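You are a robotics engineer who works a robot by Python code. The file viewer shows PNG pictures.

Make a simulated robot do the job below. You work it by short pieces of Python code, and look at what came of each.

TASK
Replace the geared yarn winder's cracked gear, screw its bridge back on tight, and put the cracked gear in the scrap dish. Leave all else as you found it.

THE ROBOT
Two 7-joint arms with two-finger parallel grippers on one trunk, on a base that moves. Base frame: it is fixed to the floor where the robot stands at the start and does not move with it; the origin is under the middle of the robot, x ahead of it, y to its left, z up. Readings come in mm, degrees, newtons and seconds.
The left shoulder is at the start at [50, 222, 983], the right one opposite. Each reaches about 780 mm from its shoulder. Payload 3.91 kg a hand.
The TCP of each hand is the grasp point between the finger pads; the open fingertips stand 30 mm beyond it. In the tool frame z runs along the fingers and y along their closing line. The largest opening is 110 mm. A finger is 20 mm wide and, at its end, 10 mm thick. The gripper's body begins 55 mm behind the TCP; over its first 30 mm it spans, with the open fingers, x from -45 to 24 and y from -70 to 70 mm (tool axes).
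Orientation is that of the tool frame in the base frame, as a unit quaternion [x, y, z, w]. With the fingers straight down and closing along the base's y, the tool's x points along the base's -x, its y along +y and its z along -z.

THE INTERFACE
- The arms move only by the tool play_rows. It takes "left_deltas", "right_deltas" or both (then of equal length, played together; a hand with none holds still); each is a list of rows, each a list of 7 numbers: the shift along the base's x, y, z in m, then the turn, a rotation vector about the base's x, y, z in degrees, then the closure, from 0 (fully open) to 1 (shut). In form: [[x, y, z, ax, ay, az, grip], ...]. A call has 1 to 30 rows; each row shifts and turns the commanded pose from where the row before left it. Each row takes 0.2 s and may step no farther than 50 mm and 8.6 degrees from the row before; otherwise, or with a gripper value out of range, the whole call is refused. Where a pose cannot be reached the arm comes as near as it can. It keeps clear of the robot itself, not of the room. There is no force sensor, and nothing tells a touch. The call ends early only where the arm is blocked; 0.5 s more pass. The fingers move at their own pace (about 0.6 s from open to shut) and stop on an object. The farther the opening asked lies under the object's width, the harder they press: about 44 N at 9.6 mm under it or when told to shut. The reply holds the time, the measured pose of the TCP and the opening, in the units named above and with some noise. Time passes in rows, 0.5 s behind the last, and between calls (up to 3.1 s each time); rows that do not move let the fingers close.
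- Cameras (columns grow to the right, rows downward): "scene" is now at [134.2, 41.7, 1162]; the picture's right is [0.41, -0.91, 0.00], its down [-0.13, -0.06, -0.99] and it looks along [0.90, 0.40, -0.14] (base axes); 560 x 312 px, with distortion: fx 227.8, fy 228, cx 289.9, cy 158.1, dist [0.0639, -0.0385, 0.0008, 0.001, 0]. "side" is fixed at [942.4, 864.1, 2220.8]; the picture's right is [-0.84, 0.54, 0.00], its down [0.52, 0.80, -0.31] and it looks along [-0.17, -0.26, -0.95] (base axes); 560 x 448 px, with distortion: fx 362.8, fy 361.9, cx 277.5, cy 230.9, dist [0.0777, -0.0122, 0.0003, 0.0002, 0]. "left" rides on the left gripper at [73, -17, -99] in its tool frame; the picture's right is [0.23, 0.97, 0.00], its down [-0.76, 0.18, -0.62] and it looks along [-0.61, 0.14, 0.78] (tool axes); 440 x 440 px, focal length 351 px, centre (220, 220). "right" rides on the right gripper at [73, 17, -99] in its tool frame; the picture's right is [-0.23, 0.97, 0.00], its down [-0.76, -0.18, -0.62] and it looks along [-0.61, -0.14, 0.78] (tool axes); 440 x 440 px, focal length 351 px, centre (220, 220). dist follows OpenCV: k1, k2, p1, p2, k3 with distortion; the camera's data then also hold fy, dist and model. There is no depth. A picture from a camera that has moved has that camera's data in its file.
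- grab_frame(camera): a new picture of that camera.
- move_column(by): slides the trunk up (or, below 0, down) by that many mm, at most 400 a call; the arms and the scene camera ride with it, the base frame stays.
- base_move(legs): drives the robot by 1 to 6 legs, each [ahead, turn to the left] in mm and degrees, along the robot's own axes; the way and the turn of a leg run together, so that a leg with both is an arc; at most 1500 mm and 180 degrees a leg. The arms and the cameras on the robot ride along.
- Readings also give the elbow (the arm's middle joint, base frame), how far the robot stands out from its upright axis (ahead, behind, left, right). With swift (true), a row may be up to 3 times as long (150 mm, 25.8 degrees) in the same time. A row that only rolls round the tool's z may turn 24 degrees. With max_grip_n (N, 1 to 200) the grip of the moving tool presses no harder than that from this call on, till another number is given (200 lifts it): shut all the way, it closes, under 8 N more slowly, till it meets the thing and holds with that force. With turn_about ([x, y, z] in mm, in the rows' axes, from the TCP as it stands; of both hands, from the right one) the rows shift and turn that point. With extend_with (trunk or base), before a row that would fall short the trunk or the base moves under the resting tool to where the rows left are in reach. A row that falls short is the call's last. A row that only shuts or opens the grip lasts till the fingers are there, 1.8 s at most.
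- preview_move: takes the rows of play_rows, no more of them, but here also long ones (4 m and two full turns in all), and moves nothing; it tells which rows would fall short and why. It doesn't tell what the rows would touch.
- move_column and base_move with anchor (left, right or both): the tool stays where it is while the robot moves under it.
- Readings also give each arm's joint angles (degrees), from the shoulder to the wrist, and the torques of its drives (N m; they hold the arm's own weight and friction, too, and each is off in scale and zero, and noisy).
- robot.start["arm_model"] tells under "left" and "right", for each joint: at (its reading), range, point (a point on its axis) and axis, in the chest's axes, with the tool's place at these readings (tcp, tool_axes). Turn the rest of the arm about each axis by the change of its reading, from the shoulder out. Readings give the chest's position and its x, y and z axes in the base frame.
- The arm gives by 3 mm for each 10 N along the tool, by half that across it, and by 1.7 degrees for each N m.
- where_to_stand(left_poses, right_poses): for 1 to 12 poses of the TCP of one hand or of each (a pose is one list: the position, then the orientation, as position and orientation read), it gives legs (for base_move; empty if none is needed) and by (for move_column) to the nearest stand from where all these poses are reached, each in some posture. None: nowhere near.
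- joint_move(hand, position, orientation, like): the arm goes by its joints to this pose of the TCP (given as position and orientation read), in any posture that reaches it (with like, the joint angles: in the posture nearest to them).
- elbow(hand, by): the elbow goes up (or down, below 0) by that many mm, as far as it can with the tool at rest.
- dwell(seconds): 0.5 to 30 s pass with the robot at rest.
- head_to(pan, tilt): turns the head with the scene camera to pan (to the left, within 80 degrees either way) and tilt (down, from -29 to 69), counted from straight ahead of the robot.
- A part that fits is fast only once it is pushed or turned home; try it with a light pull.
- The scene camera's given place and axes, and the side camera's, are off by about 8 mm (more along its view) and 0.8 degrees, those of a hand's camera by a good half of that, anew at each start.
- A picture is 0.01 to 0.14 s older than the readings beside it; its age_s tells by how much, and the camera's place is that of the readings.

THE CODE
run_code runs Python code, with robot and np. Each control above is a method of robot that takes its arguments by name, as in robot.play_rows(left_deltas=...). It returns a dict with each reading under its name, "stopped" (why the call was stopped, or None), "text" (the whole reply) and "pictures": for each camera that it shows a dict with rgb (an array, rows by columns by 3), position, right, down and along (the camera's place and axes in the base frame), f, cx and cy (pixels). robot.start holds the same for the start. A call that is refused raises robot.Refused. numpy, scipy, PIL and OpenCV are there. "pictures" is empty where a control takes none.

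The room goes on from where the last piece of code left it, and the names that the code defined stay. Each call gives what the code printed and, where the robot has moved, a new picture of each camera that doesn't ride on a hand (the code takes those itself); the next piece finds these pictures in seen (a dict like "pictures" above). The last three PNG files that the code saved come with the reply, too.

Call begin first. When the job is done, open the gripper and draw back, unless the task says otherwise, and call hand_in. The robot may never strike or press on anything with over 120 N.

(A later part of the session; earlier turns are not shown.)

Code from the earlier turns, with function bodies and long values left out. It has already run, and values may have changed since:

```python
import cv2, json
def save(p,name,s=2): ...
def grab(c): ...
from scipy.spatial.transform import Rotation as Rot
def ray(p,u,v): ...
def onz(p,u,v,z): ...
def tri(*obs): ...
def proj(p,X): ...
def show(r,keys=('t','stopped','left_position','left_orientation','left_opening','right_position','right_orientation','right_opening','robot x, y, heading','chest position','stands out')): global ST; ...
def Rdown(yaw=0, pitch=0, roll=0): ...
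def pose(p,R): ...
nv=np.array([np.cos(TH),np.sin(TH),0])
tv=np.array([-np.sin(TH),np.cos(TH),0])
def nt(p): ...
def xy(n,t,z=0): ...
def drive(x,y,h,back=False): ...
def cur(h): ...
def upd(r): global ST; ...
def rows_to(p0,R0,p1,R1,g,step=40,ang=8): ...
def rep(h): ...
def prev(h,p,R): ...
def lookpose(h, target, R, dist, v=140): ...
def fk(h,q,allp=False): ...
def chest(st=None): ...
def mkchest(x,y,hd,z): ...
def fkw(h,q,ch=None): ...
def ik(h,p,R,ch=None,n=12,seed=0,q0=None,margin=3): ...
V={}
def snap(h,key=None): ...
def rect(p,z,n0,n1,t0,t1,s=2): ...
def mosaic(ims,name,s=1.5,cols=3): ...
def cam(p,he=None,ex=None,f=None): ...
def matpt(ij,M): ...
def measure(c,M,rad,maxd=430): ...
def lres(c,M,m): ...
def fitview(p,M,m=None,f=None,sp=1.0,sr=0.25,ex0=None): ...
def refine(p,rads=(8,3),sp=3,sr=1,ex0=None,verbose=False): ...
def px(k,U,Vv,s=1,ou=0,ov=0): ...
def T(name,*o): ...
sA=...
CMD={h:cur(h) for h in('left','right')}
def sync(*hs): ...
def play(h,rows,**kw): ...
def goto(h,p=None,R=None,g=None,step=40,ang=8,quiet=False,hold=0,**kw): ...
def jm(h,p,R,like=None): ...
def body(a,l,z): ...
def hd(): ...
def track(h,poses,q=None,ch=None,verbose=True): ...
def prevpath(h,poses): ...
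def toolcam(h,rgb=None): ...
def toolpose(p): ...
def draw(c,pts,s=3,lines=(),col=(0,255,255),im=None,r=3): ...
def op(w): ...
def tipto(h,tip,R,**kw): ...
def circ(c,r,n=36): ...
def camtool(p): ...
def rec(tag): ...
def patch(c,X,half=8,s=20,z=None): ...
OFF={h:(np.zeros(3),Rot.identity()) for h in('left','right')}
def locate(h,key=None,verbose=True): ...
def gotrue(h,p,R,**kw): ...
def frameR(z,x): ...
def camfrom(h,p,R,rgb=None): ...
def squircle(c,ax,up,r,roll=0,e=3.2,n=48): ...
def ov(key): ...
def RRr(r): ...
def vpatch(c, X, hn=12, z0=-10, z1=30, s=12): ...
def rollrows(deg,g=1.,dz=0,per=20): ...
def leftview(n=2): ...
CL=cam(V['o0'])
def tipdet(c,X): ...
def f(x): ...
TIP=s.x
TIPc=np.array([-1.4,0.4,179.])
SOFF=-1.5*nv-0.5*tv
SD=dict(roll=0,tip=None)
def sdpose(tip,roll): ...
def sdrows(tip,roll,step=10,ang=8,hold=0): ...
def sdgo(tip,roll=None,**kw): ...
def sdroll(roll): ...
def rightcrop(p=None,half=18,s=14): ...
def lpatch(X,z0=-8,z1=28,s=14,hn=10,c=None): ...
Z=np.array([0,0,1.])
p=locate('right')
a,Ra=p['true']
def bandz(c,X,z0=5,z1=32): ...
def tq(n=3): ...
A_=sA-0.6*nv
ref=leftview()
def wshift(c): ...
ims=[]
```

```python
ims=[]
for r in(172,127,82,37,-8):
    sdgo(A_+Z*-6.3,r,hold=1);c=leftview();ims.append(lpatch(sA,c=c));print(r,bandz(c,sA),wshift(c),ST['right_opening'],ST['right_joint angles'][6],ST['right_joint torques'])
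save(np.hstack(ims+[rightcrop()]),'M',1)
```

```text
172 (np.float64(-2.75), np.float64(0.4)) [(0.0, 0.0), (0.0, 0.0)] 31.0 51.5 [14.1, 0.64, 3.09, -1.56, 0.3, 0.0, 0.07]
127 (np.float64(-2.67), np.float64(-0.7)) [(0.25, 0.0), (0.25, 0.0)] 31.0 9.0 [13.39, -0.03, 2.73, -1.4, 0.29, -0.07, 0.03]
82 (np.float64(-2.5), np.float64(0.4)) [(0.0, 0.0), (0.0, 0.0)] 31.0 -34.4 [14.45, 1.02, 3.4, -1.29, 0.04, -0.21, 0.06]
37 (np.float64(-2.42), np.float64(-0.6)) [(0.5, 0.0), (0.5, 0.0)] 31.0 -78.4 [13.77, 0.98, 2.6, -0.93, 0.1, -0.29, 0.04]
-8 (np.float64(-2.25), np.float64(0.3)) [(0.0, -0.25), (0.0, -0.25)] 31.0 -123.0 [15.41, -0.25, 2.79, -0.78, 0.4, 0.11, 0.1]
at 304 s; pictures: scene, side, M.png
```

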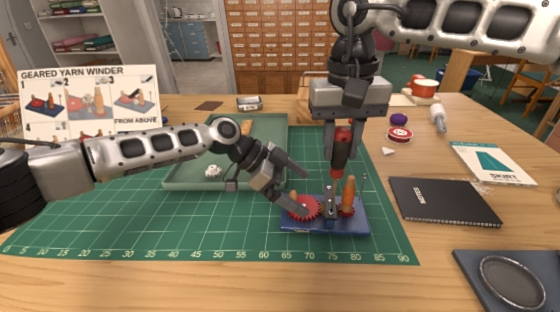

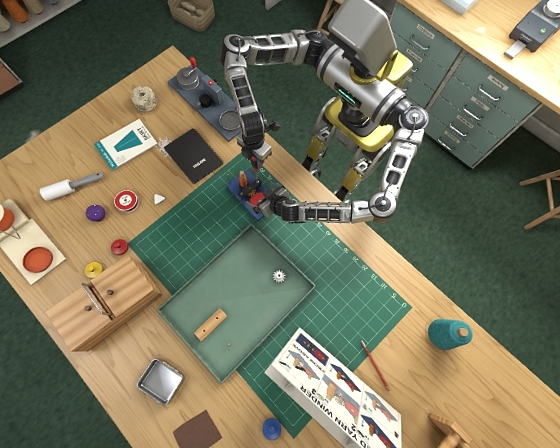

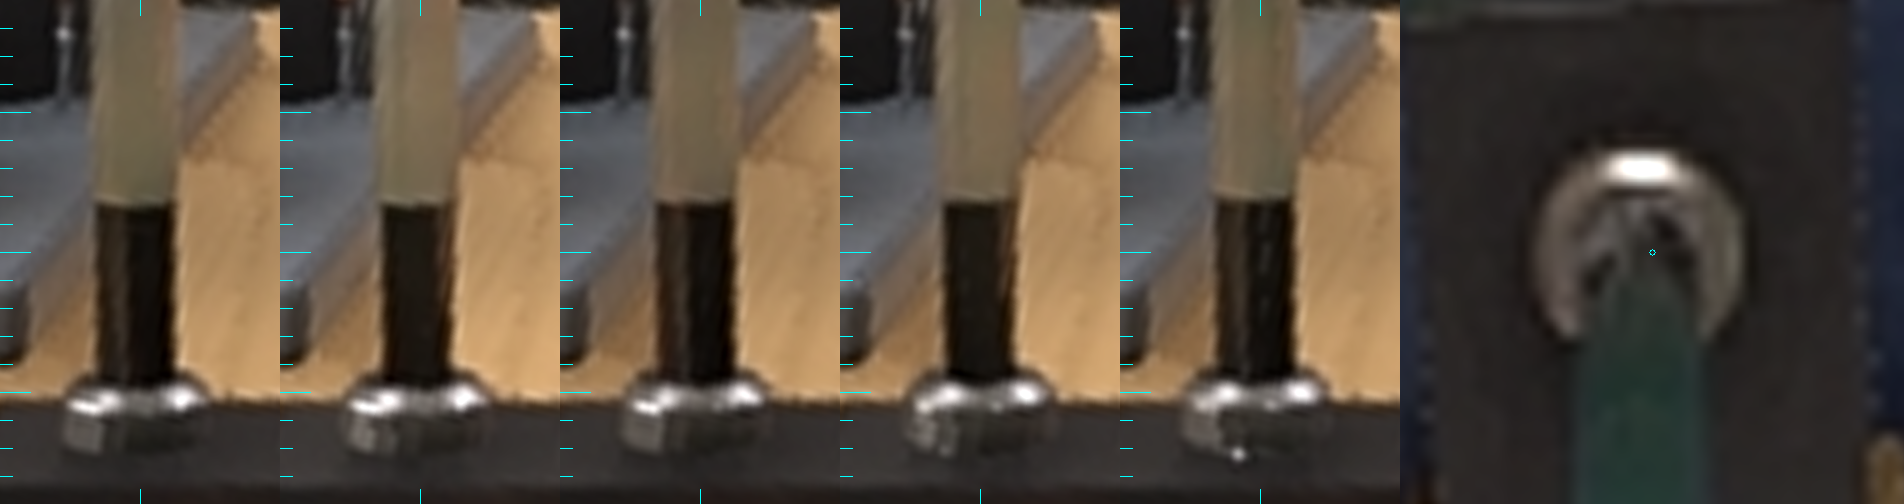

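```python
def reseat(X,h,roll,pre=3.3):
    sdgo(X+Z*(h+4),step=3);c_up=leftview(1)
    sdroll(roll);sdgo(X+Z*(h+3),hold=1);sdgo(X+Z*(h-2.85-pre),step=1.5,hold=1)
    return c_up
def unscrew(X,Xv,h,n,r0=262,r1=-8,pre=3.3):
    ims=[]
    for i in range(n):
        cu=reseat(X,h,r0,pre);b0=bandz(leftview(),Xv+Z*h)
        if b0[0]>-2.85+0.9: print('not seated',b0);ims+=[lpatch(Xv,z1=36,s=10,c=cu),lpatch(Xv,z1=36,s=10)];break
        sdgo(X+Z*(h+0.6-2.85-pre),r1,hold=1);c=leftview();b1=bandz(c,Xv+Z*h)
        print('h',round(h,2),'seat',round(b0[0]+2.85+h,2),'end',round(b1[0]+2.85+h,2),wshift(c),ST['right_joint torques'],ST['right_joint angles'])
        h=h+b1[0]+2.85;ims+=[lpatch(Xv,z1=36,s=10,c=cu),lpatch(Xv,z1=36,s=10,c=c)]
    save(np.hstack(ims),'M',1);return h
hA=unscrew(A_,sA,0.6,3)
```

```text
h 0.6 seat 0.62 end 1.45 [(0.75, 0.0), (0.75, 0.0)] [13.6, 0.65, 2.57, -1.18, 0.15, 0.01, 0.03] [107.7, 23.8, -93.0, 85.5, -74.2, 95.2, -122.2]
h 1.45 seat 1.63 end 2.13 [(0.75, 0.0), (0.5, 0.0)] [13.79, 0.1, 2.66, -0.92, 0.19, -0.16, 0.05] [107.8, 23.4, -93.3, 85.0, -74.0, 95.3, -122.4]
h 2.13 seat 2.23 end 2.9 [(1.0, 0.0), (0.75, 0.0)] [12.67, 0.62, 1.98, -0.97, 0.08, 0.31, 0.04] [108.1, 23.7, -93.5, 85.4, -73.8, 95.0, -122.4]
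at 347 s; pictures: scene, side, M.png
```

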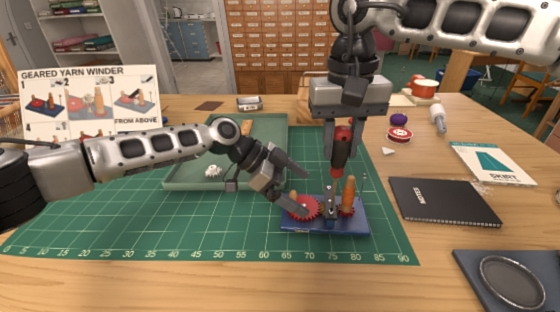

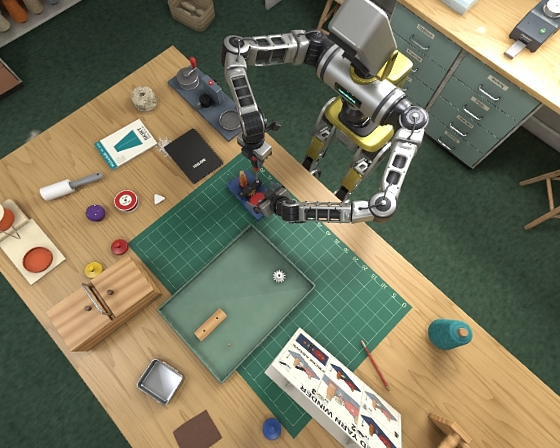

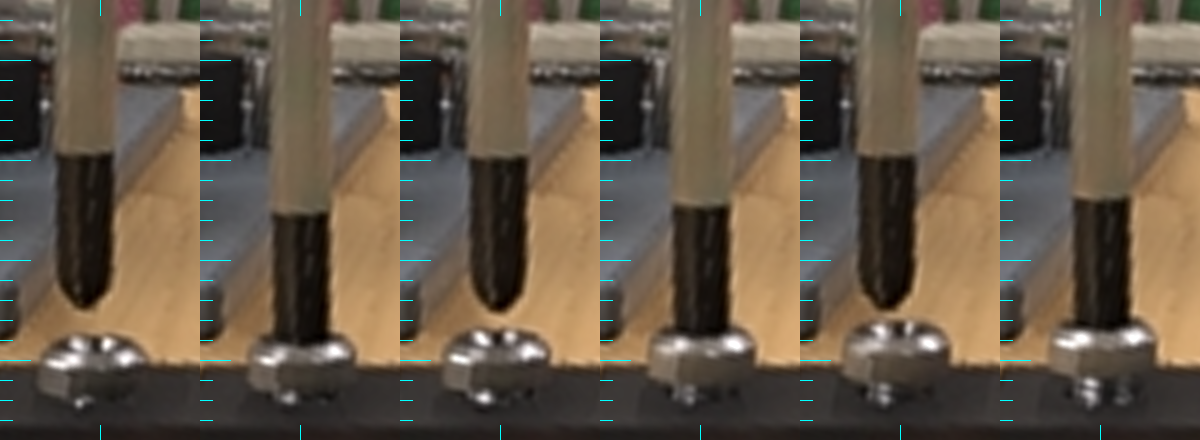

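```python
def unscrew(X,Xv,h,n,r0=262,r1=-8,pre=3.0):
    ims=[]
    for i in range(n):
        cu=reseat(X,h,r0,pre);b0=bandz(leftview(),Xv+Z*h)
        if abs(b0[0]+2.85)>0.9: print('not seated',b0);ims+=[lpatch(Xv,z1=36,s=10,c=cu),lpatch(Xv,z1=36,s=10)];break
        sdgo(X+Z*(h+0.75-2.85-pre),r1,hold=1);c=leftview();b1=bandz(c,Xv+Z*h)
        print('h',round(h,2),'seat',round(b0[0]+2.85+h,2),'end',round(b1[0]+2.85+h,2),wshift(c),ST['right_joint torques'])
        h=h+b1[0]+2.85;ims+=[lpatch(Xv,z1=36,s=10,c=cu),lpatch(Xv,z1=36,s=10,c=c)]
        if b1[0]-b0[0]<0.3: print('no rise');break
    save(np.hstack(ims),'M',1);return h
hA=unscrew(A_,sA,hA,4)
```

```text
h 2.9 seat 3.25 end 3.75 [(0.5, 0.0), (0.5, 0.0)] [14.61, 0.88, 2.92, -0.43, 0.25, -0.18, 0.03]
h 3.75 seat 3.85 end 3.85 [(1.0, 0.0), (1.0, 0.0)] [12.18, 0.81, 2.44, -0.74, 0.49, -0.21, 0.05]
no rise
at 375 s; pictures: scene, side, M.png
```

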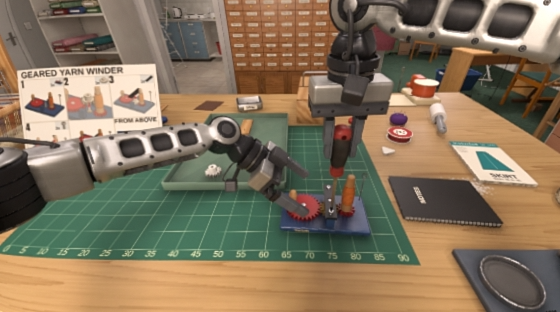

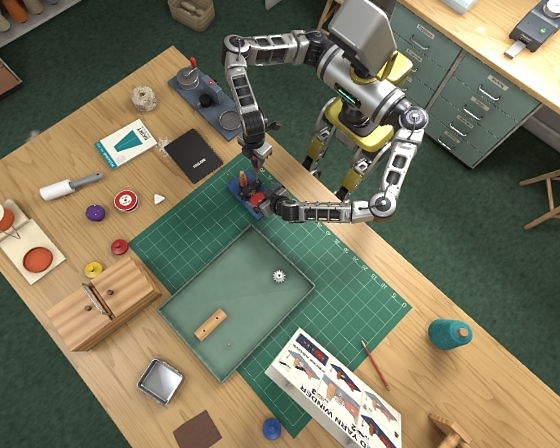

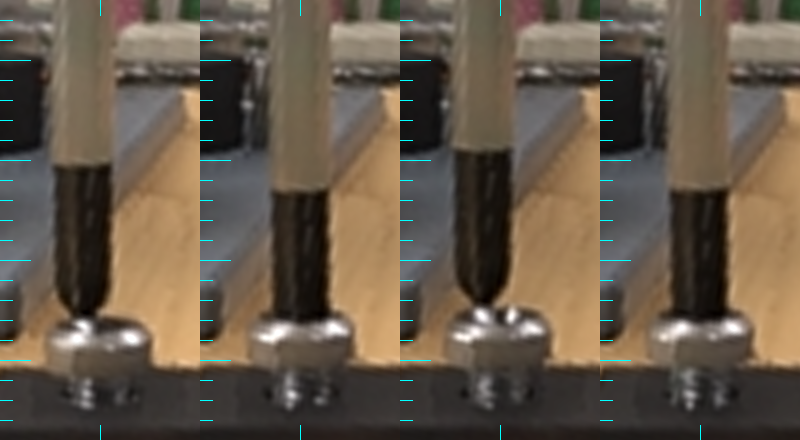

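```python
def reseat(X,h,roll,pre=3.3):
    sdgo(X+Z*(h+6),step=3,hold=1);c_up=leftview(1)
    sdroll(roll);sdgo(X+Z*(h+3),hold=1);sdgo(X+Z*(h-2.85-pre),step=1.5,hold=1)
    return c_up
cu=reseat(A_,3.85,262,2.3);ims=[lpatch(sA,z1=36,s=10,c=cu)]
for r in(262,217,172,127,82,37,-8):
    sdgo(A_+Z*(3.85-2.85-2.3),r,hold=1);c=leftview();print(r,bandz(c,sA+Z*3.85))
ims.append(lpatch(sA,z1=36,s=10,c=c))
for dz in(3,6,10,16):
    sdgo(A_+Z*dz,step=1.5,hold=2);ims.append(lpatch(sA,z1=36,s=10))
save(np.hstack(ims),'M',1.3)
```

```text
262 (np.float64(-1.75), np.float64(1.2))
217 (np.float64(-2.0), np.float64(0.0))
172 (np.float64(-2.83), np.float64(1.0))
127 (np.float64(-2.67), np.float64(0.8))
82 (np.float64(-2.33), np.float64(0.8))
37 (np.float64(-1.08), np.float64(2.6))
-8 (np.float64(-1.17), np.float64(3.2))
at 397 s; pictures: scene, side, M.png
```

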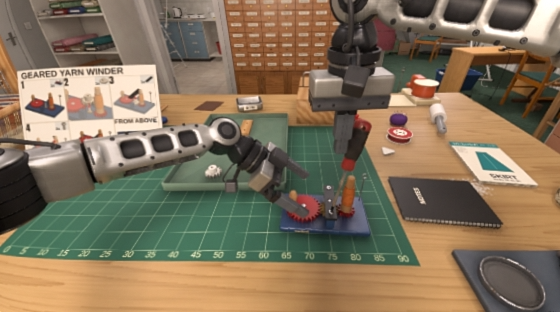

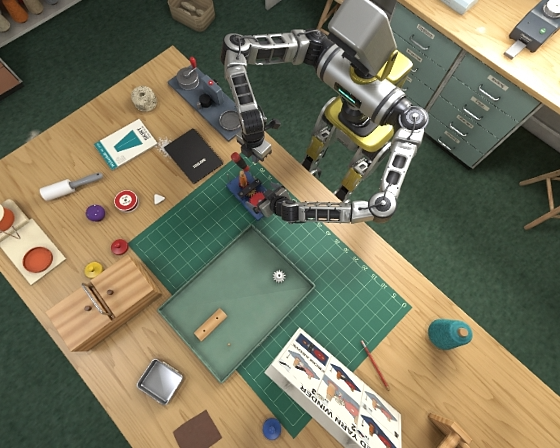

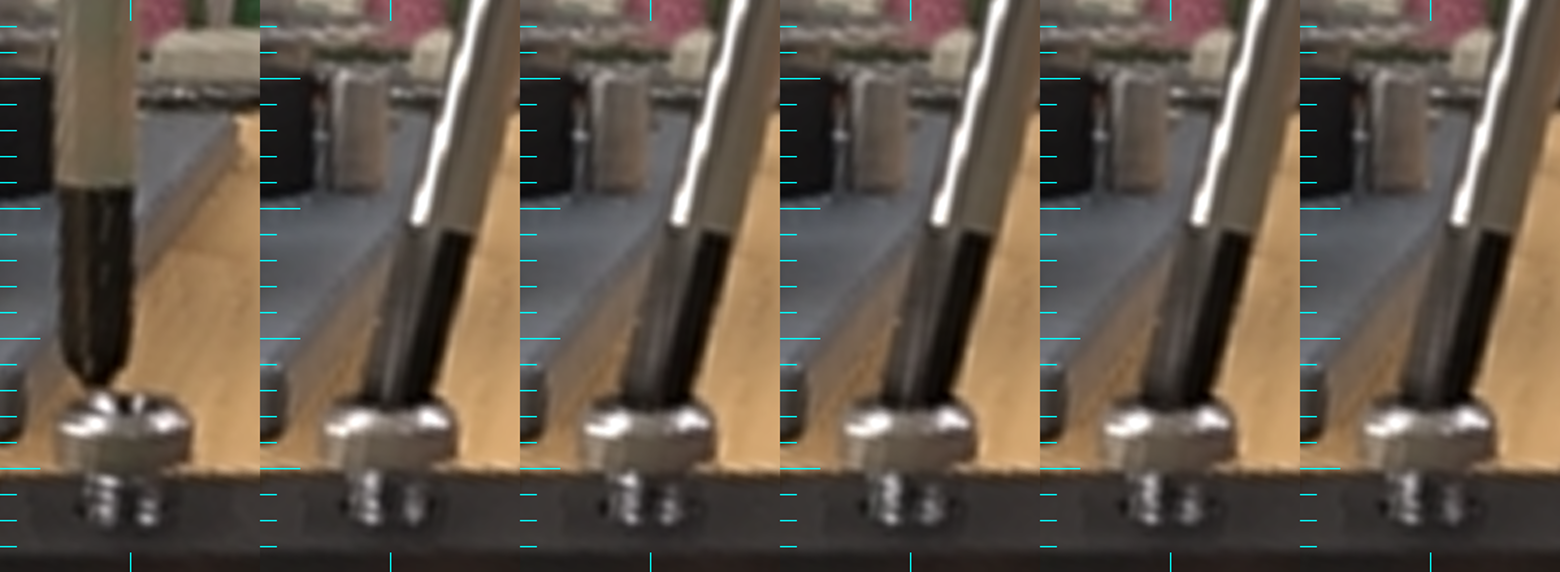

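```python
rep('right');print(ST['right_joint torques'])
p=snap('right','x0');save(p,'R',2.5);l=leftview();save(l['rgb'][::-1,::-1],'L',2.5)
C=grab('scene');S2=grab('side')
save(np.hstack([cv2.resize(C['rgb'][70:240,280:410],None,fx=6,fy=6,interpolation=cv2.INTER_CUBIC),cv2.resize(S2['rgb'][110:230,200:300],None,fx=8.5,fy=8.5,interpolation=cv2.INTER_CUBIC)]),'M',1)
```

```text
right p [ 653.3  300.4 1126. ] nt [ 688.39  207.76 1126.  ] z [-0. -0. -1.] y [-0.27  0.96 -0.  ] open 0.0 q [109.7, 23.2, -93.9, 84.3, -72.3, 95.7, -122.7]
[19.45, 0.79, 5.23, -1.56, 0.1, 0.0, 0.1]
at 397 s; pictures: R.png, L.png, M.png
```

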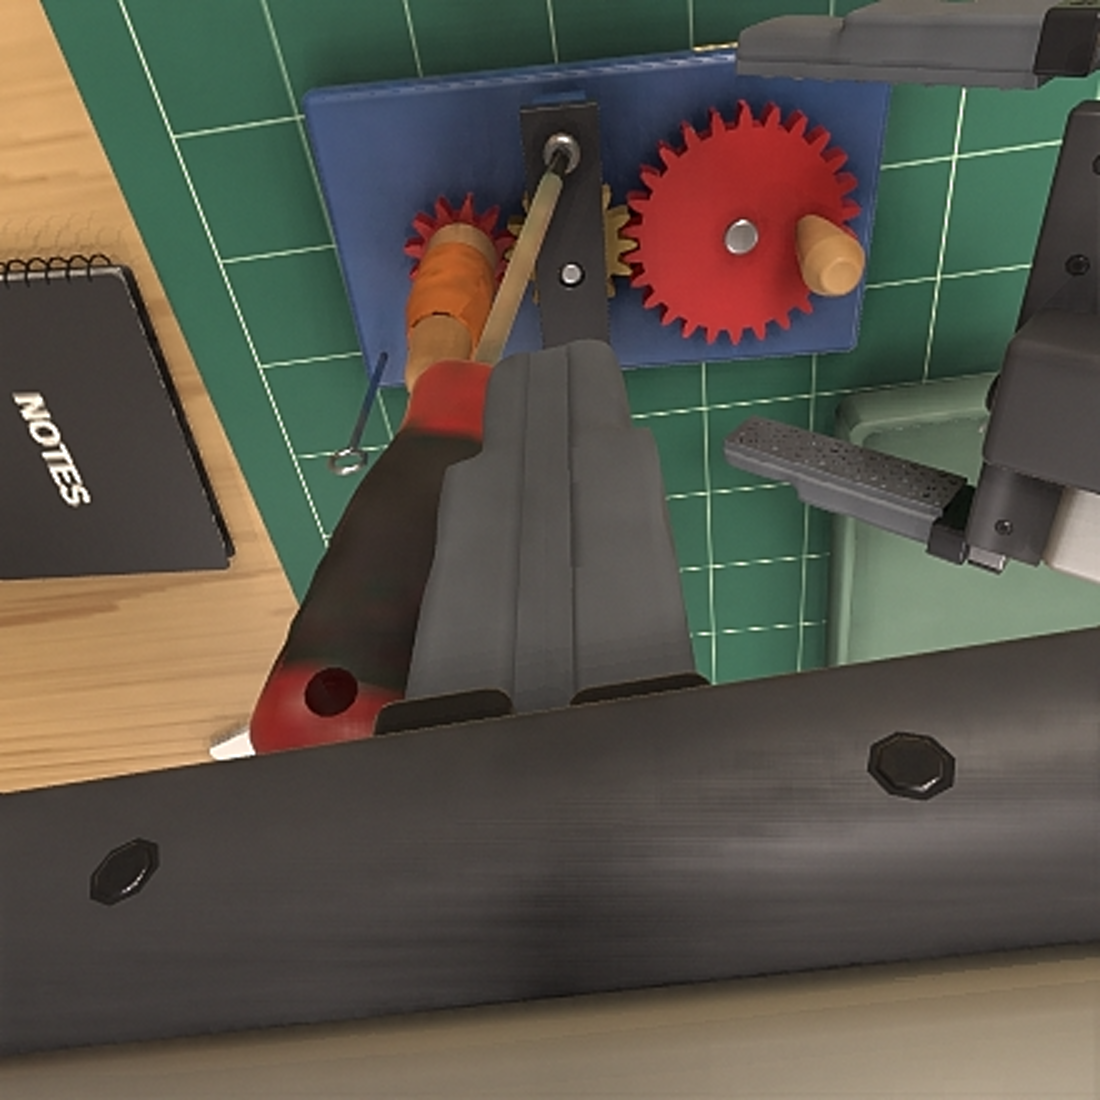

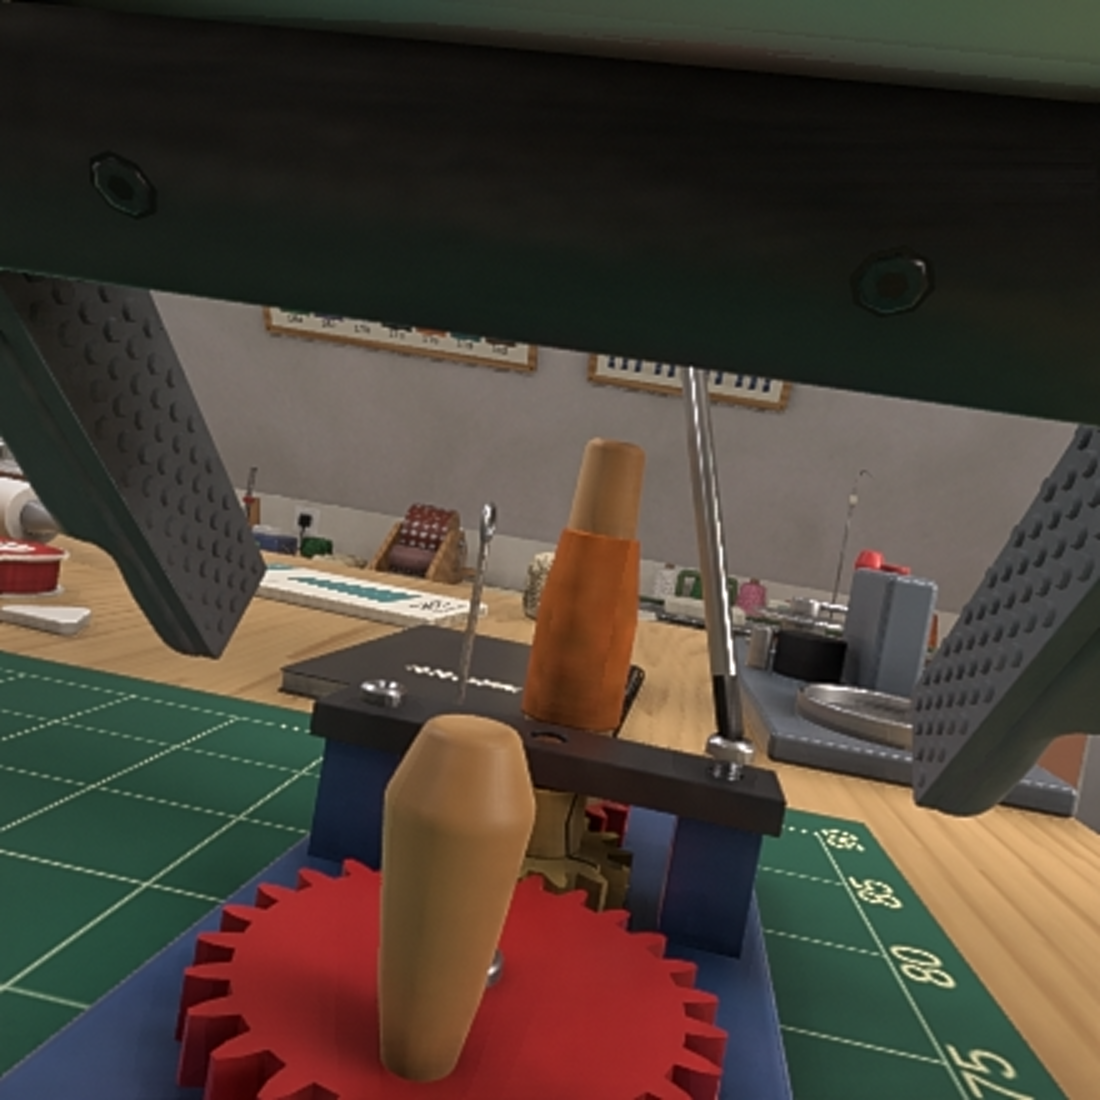

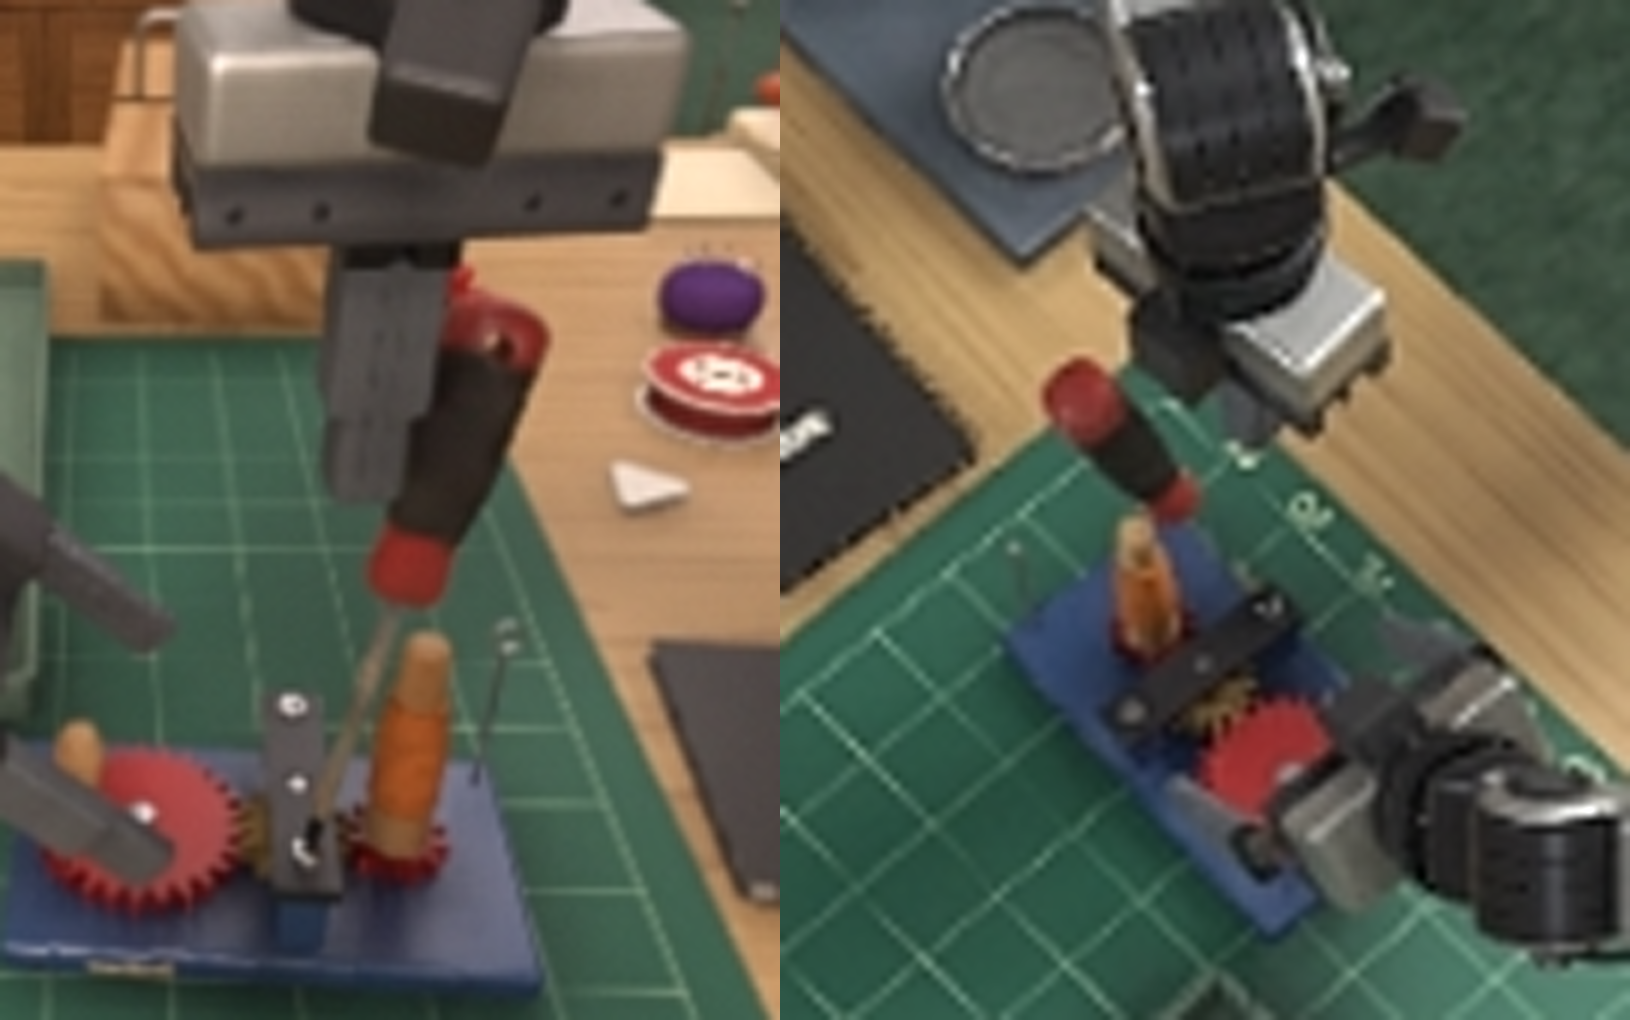

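```python
p=V['x0'];refine(p,sp=4,sr=.5,verbose=True);a,Ra=toolpose(p);print('true',nt(a),'cmd',nt(CMD['right'][0]),'read',nt(p['tp']),ST['chest position'])
cR=cam(p)
def plane(c,u1,v1,u2,v2): return np.cross(ray(c,u1,v1)[1],ray(c,u2,v2)[1])
f_=lambda U:(U+.5)/2.5-.5
nR=plane(cR,f_(555),f_(178),f_(487),f_(358));nL=plane(CL,439-f_(694),439-f_(370),439-f_(727),439-f_(680))
axx=np.cross(nR,nL);axx/=np.linalg.norm(axx);axx*=np.sign(axx[2]);print('axis nt',nt(axx),np.degrees(np.arccos(axx[2])))
band,e=tri((cR,f_(555),f_(178)),(CL,439-f_(727),439-f_(679)));print(nt(band),e)
tipx=band-axx*16;buttx=tipx+axx*211;print(nt(tipx),nt(buttx))
o,d=ray(cR,f_(330),f_(691))
for s_ in np.arange(110,150,2.):
    X=o+d*s_;al=(X-tipx)@axx;rad=X-tipx-al*axx
    if abs(np.linalg.norm(rad)-15.5)<2.5: print(s_,211-al,nt(rad),np.linalg.norm(rad))
upx=-nv
im=draw(cR,[tipx,buttx],2.5,[[tipx,buttx],squircle(buttx-axx*12,axx,upx.copy(),15.5),squircle(buttx-axx*98,axx,upx.copy(),13)]);save(im,'R',1)
im=draw(C,[tipx,buttx],6,[[tipx,buttx]])[420:1440,1680:2460];im2=draw(S2,[tipx,buttx],8.5,[[tipx,buttx]])[935:1955,1700:2550];save(np.hstack([im,im2]),'M',1)
```

```text
refined [-0.25  0.12 -0.29 -0.02  0.29 -0.03] (104, 0.11)
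true [ 687.99  207.09 1126.16] cmd [ 688.76  207.4  1129.8 ] read [ 688.39  207.76 1126.  ] [177.8, 284.3, 1187.5]
axis nt [ 0.26 -0.24  0.94] 20.658419141925997
[692.45 205.3  952.11] [0.27 0.27]
[688.25 209.07 937.14] [ 743.66  159.36 1134.57]
at 397 s; pictures: R.png, M.png
```

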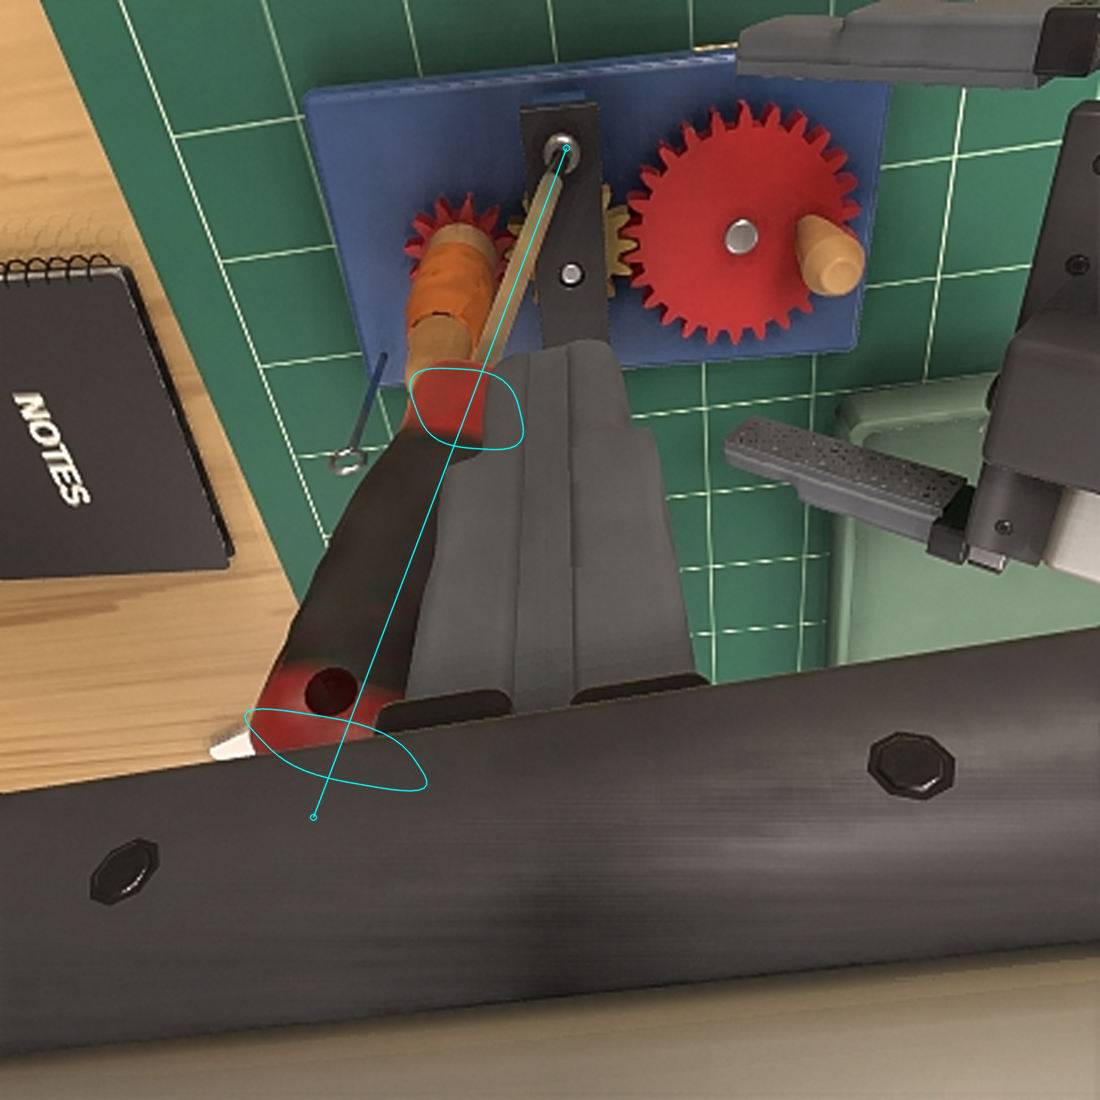

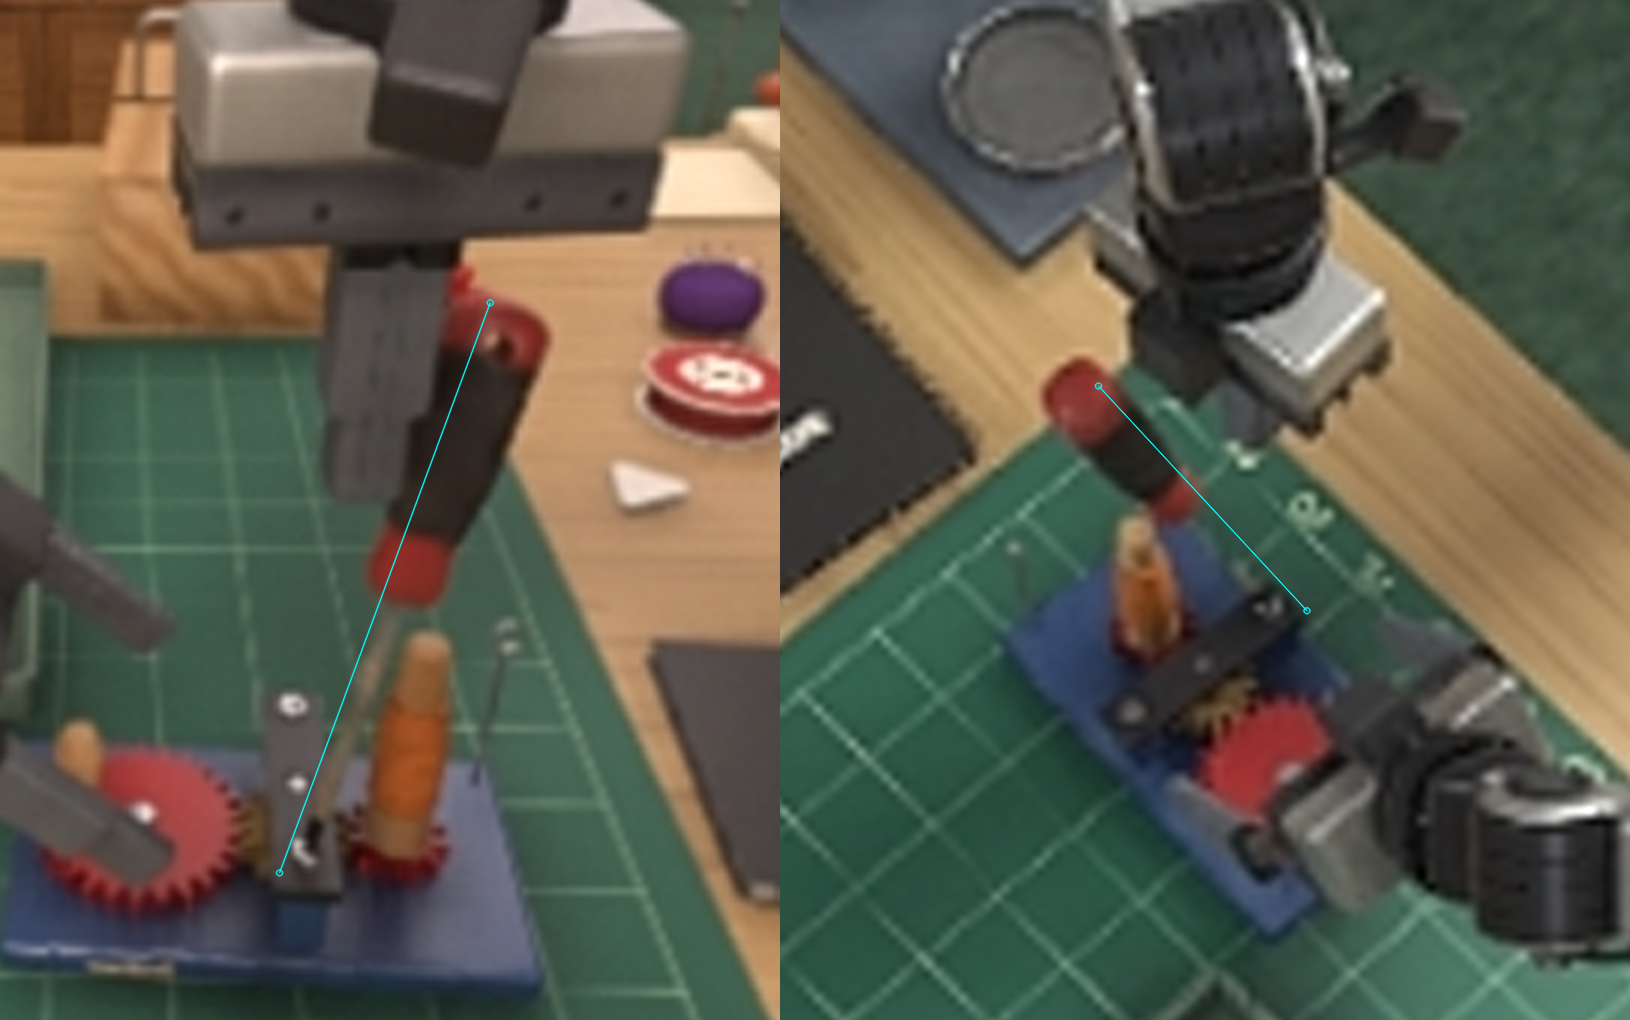

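```python
OFF['right']=(a-CMD['right'][0],Ra*CMD['right'][1].inv())
Rx=frameR(-axx,Rot.from_euler('z',20,degrees=True).apply(-nv))
pa=buttx+axx*(25+30)
PL=[(CMD['right'][0]+[0,0,75],CMD['right'][1]),(pa,Rx),(buttx-axx*52,Rx)]
q=track('right',PL);prevpath('right',PL)
```

```text
[ 689.  207. 1205.] [ 113.   20.  -84.   75.  -72.  108. -125.] elbow [ 548.  -26. 1299.]
[ 758.  146. 1186.] [ 109.   18.  -91.   42.  -60.  112. -166.] elbow [ 557.  -15. 1281.]
[ 730.  172. 1086.] [ 103.   25.  -99.   65.  -57.   94. -158.] elbow [ 556.  -55. 1248.]
3 every row is in reach
at 397 s; pictures: scene, side
```

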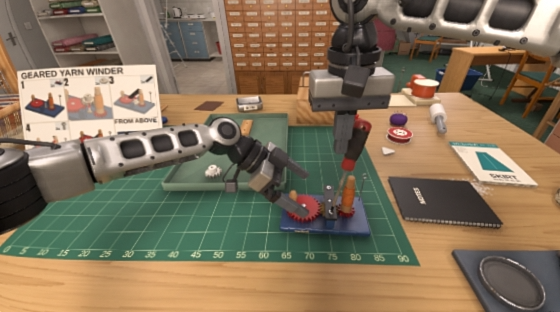

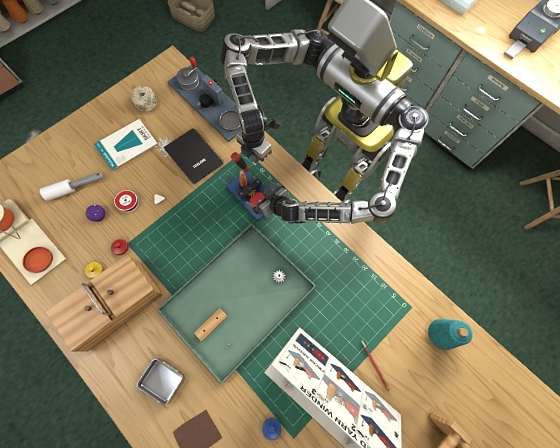

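```python
Rx=Rx*Rot.from_euler('z',90,degrees=True)
goto('right',CMD['right'][0]+[0,0,78],step=20,quiet=True)
gotrue('right',pa,Rx,g=op(75),hold=2);rep('right')
p=locate('right','x1');c=cam(p)
def sdov(c,tipx,axx,up,s=2.5):
    b=tipx+axx*211
    return draw(c,[tipx,b,b-axx*17+up*15.5],s,[[tipx,b],squircle(b-axx*12,axx,up.copy(),15.5),squircle(b-axx*98,axx,up.copy(),13)])
save(sdov(c,tipx,axx,Rx.apply([0,1,0])*-1),'R',1)
save(draw(leftview(),[tipx],2,[[tipx,buttx]])[::-1,::-1],'L',1)
```

```text
right p [ 730.   249.5 1187.3] nt [ 757.36  146.8  1187.3 ] z [-0.3   0.19 -0.93] y [ 0.85  0.51 -0.17] open 75.1 q [110.5, 17.1, -96.3, 41.3, -55.9, 111.0, -76.4]
right true nt [ 756.15  145.52 1185.72] off [-2.53 -1.55 -3.96] [-0.26  0.05 -0.31] (44, 0.15)
at 401 s; pictures: scene, side, R.png, L.png
```

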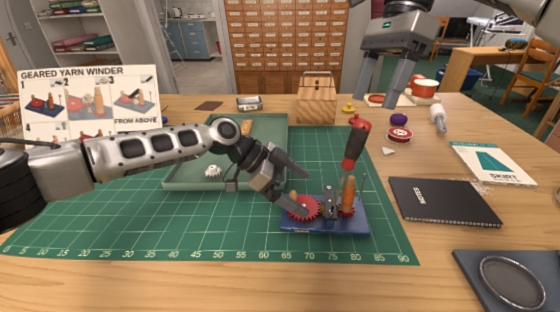

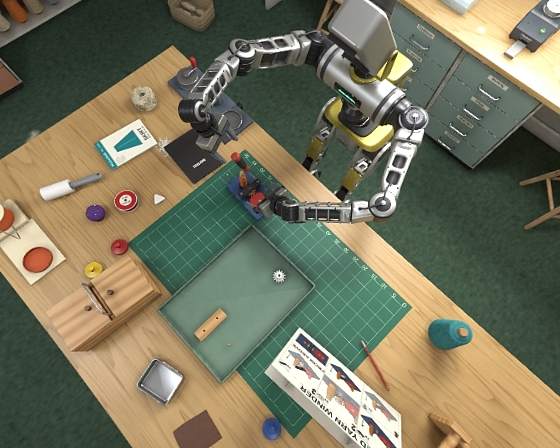

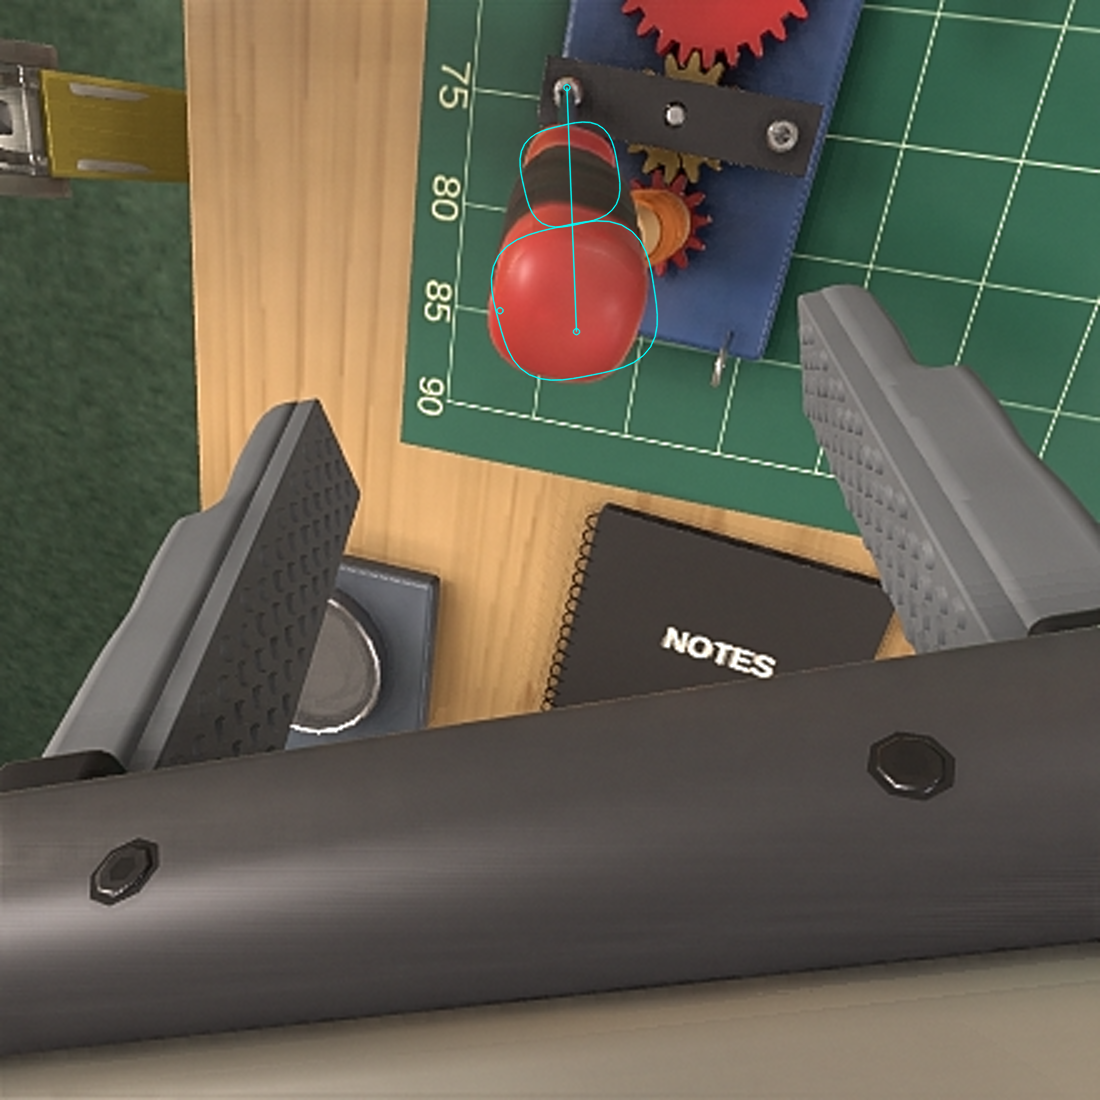

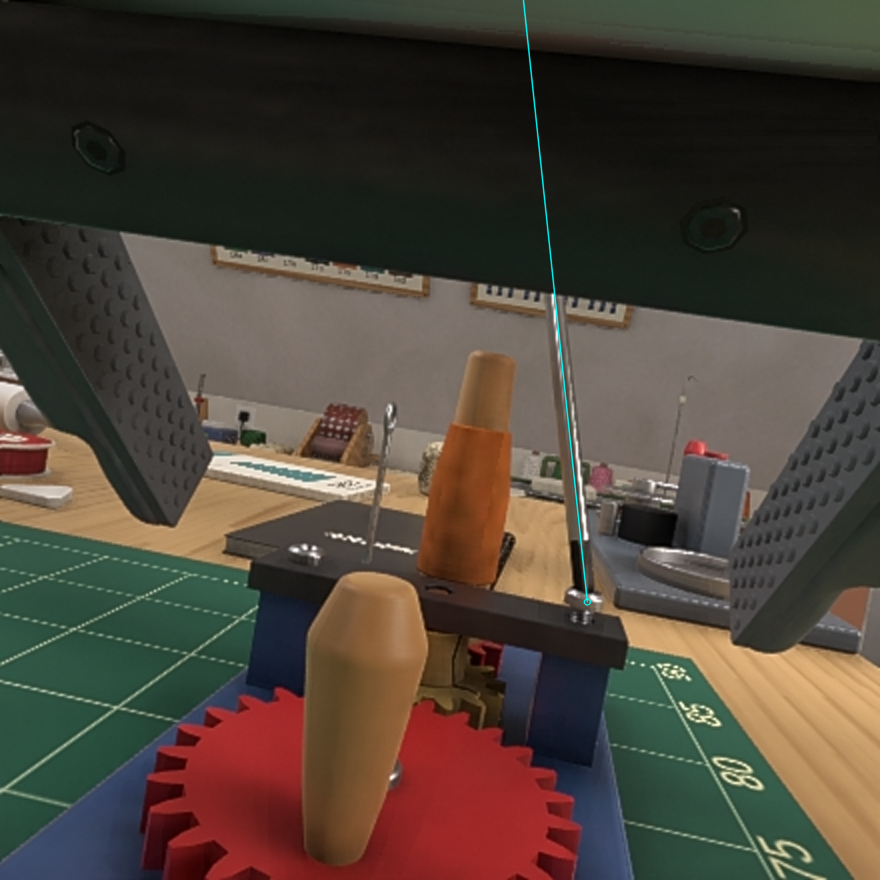

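```python
buttx=buttx+Rx.apply([0,-1.5,0]);axx=(buttx-tipx)/np.linalg.norm(buttx-tipx);buttx=tipx+axx*211
Rx=frameR(-axx,(Rx*Rot.from_euler('z',24,degrees=True)).apply([1,0,0]))
gotrue('right',buttx-axx*15,Rx,step=15,hold=2);rep('right')
p=locate('right','x2');c=cam(p)
save(sdov(c,tipx,axx,Rx.apply([0,1,0])*-1),'R',1)
```

```text
right p [ 710.3  265.1 1120.9] nt [ 740.    164.96 1120.9 ] z [-0.29  0.21 -0.93] y [ 0.96  0.12 -0.27] open 75.1 q [107.3, 23.7, -100.7, 59.9, -53.9, 97.4, -46.2]
right true nt [ 741.46  164.5  1120.73] off [ 0.16  0.99 -3.98] [-0.43  0.41 -0.43] (55, 0.12)
at 402 s; pictures: scene, side, R.png
```

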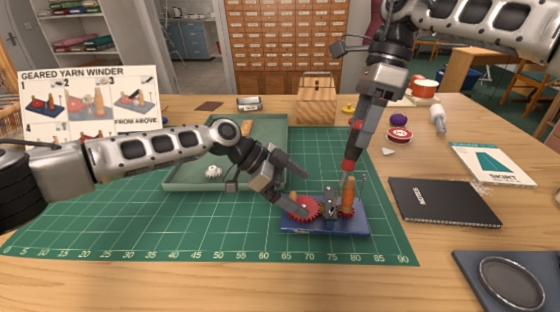

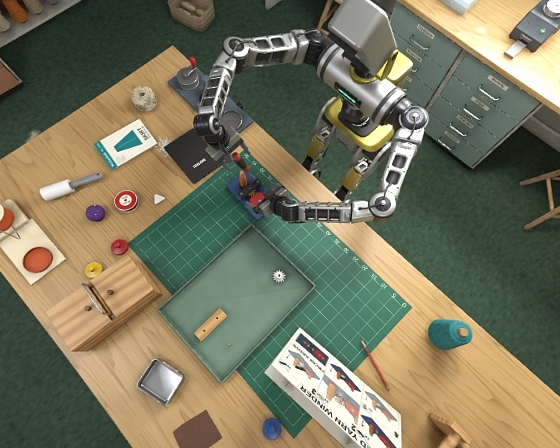

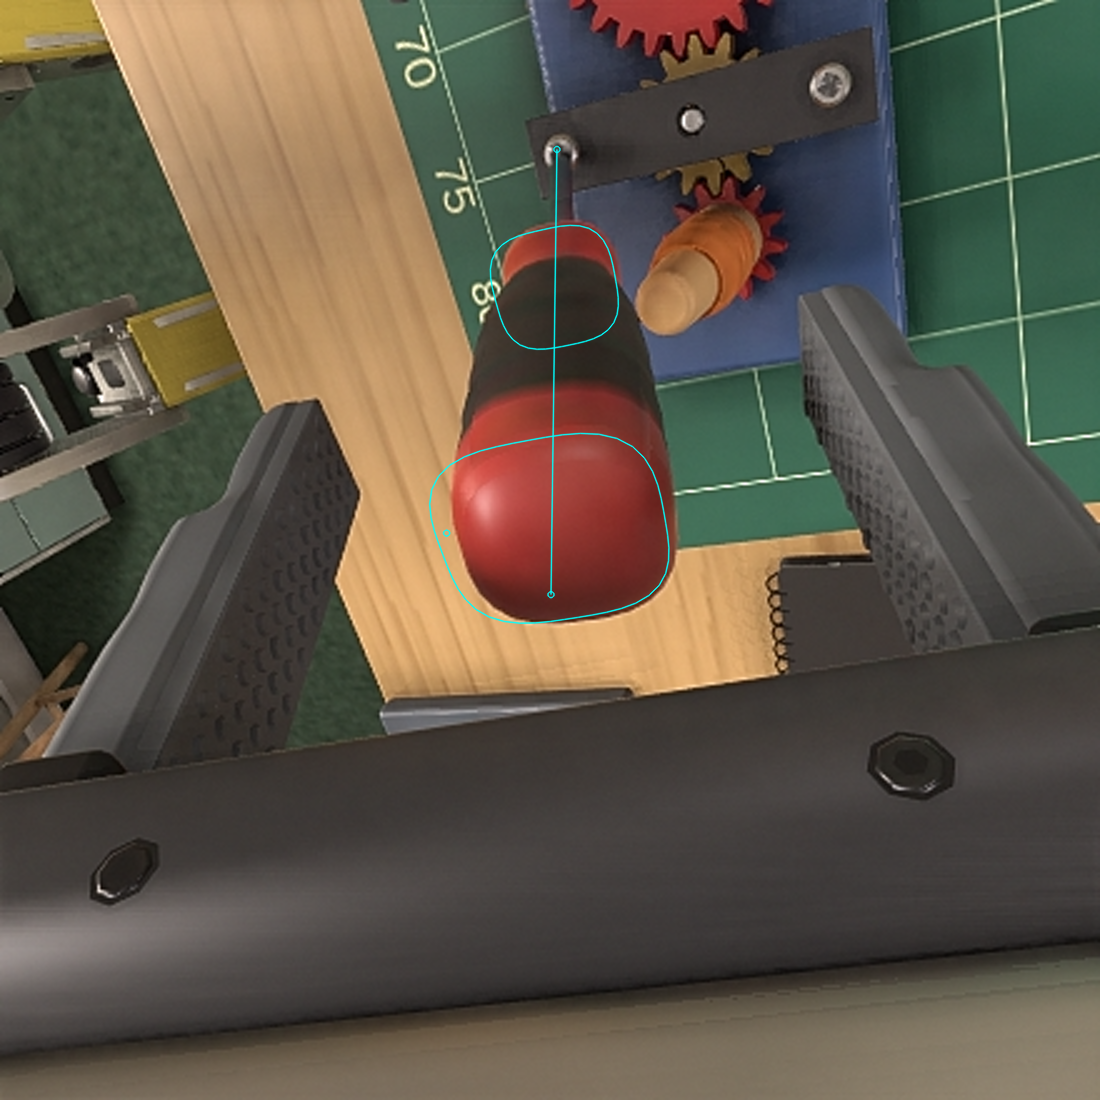

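```python
pc,Rc=CMD['right']
goto('right',pc+Rc.apply([0,0,36]),Rc,g=op(50),step=9,hold=2);locate('right','x3')
play('right',[[0,0,0,0,0,0,1.]]*3,max_grip_n=10);rep('right');snap('right','x4')
play('right',[[0,0,0,0,0,0,1.]]*3,max_grip_n=200);rep('right');p=locate('right','x5')
mosaic([V['x3'],V['x4'],V['x5']],'M',1.5)
save(draw(leftview(),[tipx],2,[[tipx,buttx]])[::-1,::-1],'L',1)
```

```text
right p [ 699.5  272.8 1087. ] nt [ 730.36  174.07 1087.  ] z [-0.29  0.21 -0.93] y [ 0.96  0.12 -0.27] open 50.0 q [106.0, 25.0, -103.4, 65.5, -53.6, 91.8, -44.5]
   err [-1.83  1.61 -4.01] [-0.04  0.27 -0.51]
right true nt [ 732.14  173.06 1087.03] off [ 0.08  0.85 -3.98] [-0.45  0.52 -0.45] (54, 0.17)
right p [ 699.6  272.8 1086.9] nt [ 730.46  174.05 1086.9 ] z [-0.29  0.21 -0.93] y [ 0.96  0.12 -0.27] open 29.6 q [106.0, 25.0, -103.4, 65.5, -53.6, 91.8, -44.5]
right p [ 699.6  272.8 1086.9] nt [ 730.46  174.05 1086.9 ] z [-0.29  0.21 -0.93] y [ 0.96  0.12 -0.27] open 29.2 q [106.0, 25.0, -103.4, 65.5, -53.6, 91.8, -44.5]
right true nt [ 732.52  173.18 1086.79] off [ 0.43  1.03 -4.22] [-0.51  0.63 -0.42] (54, 0.14)
at 407 s; pictures: scene, side, M.png, L.png
```

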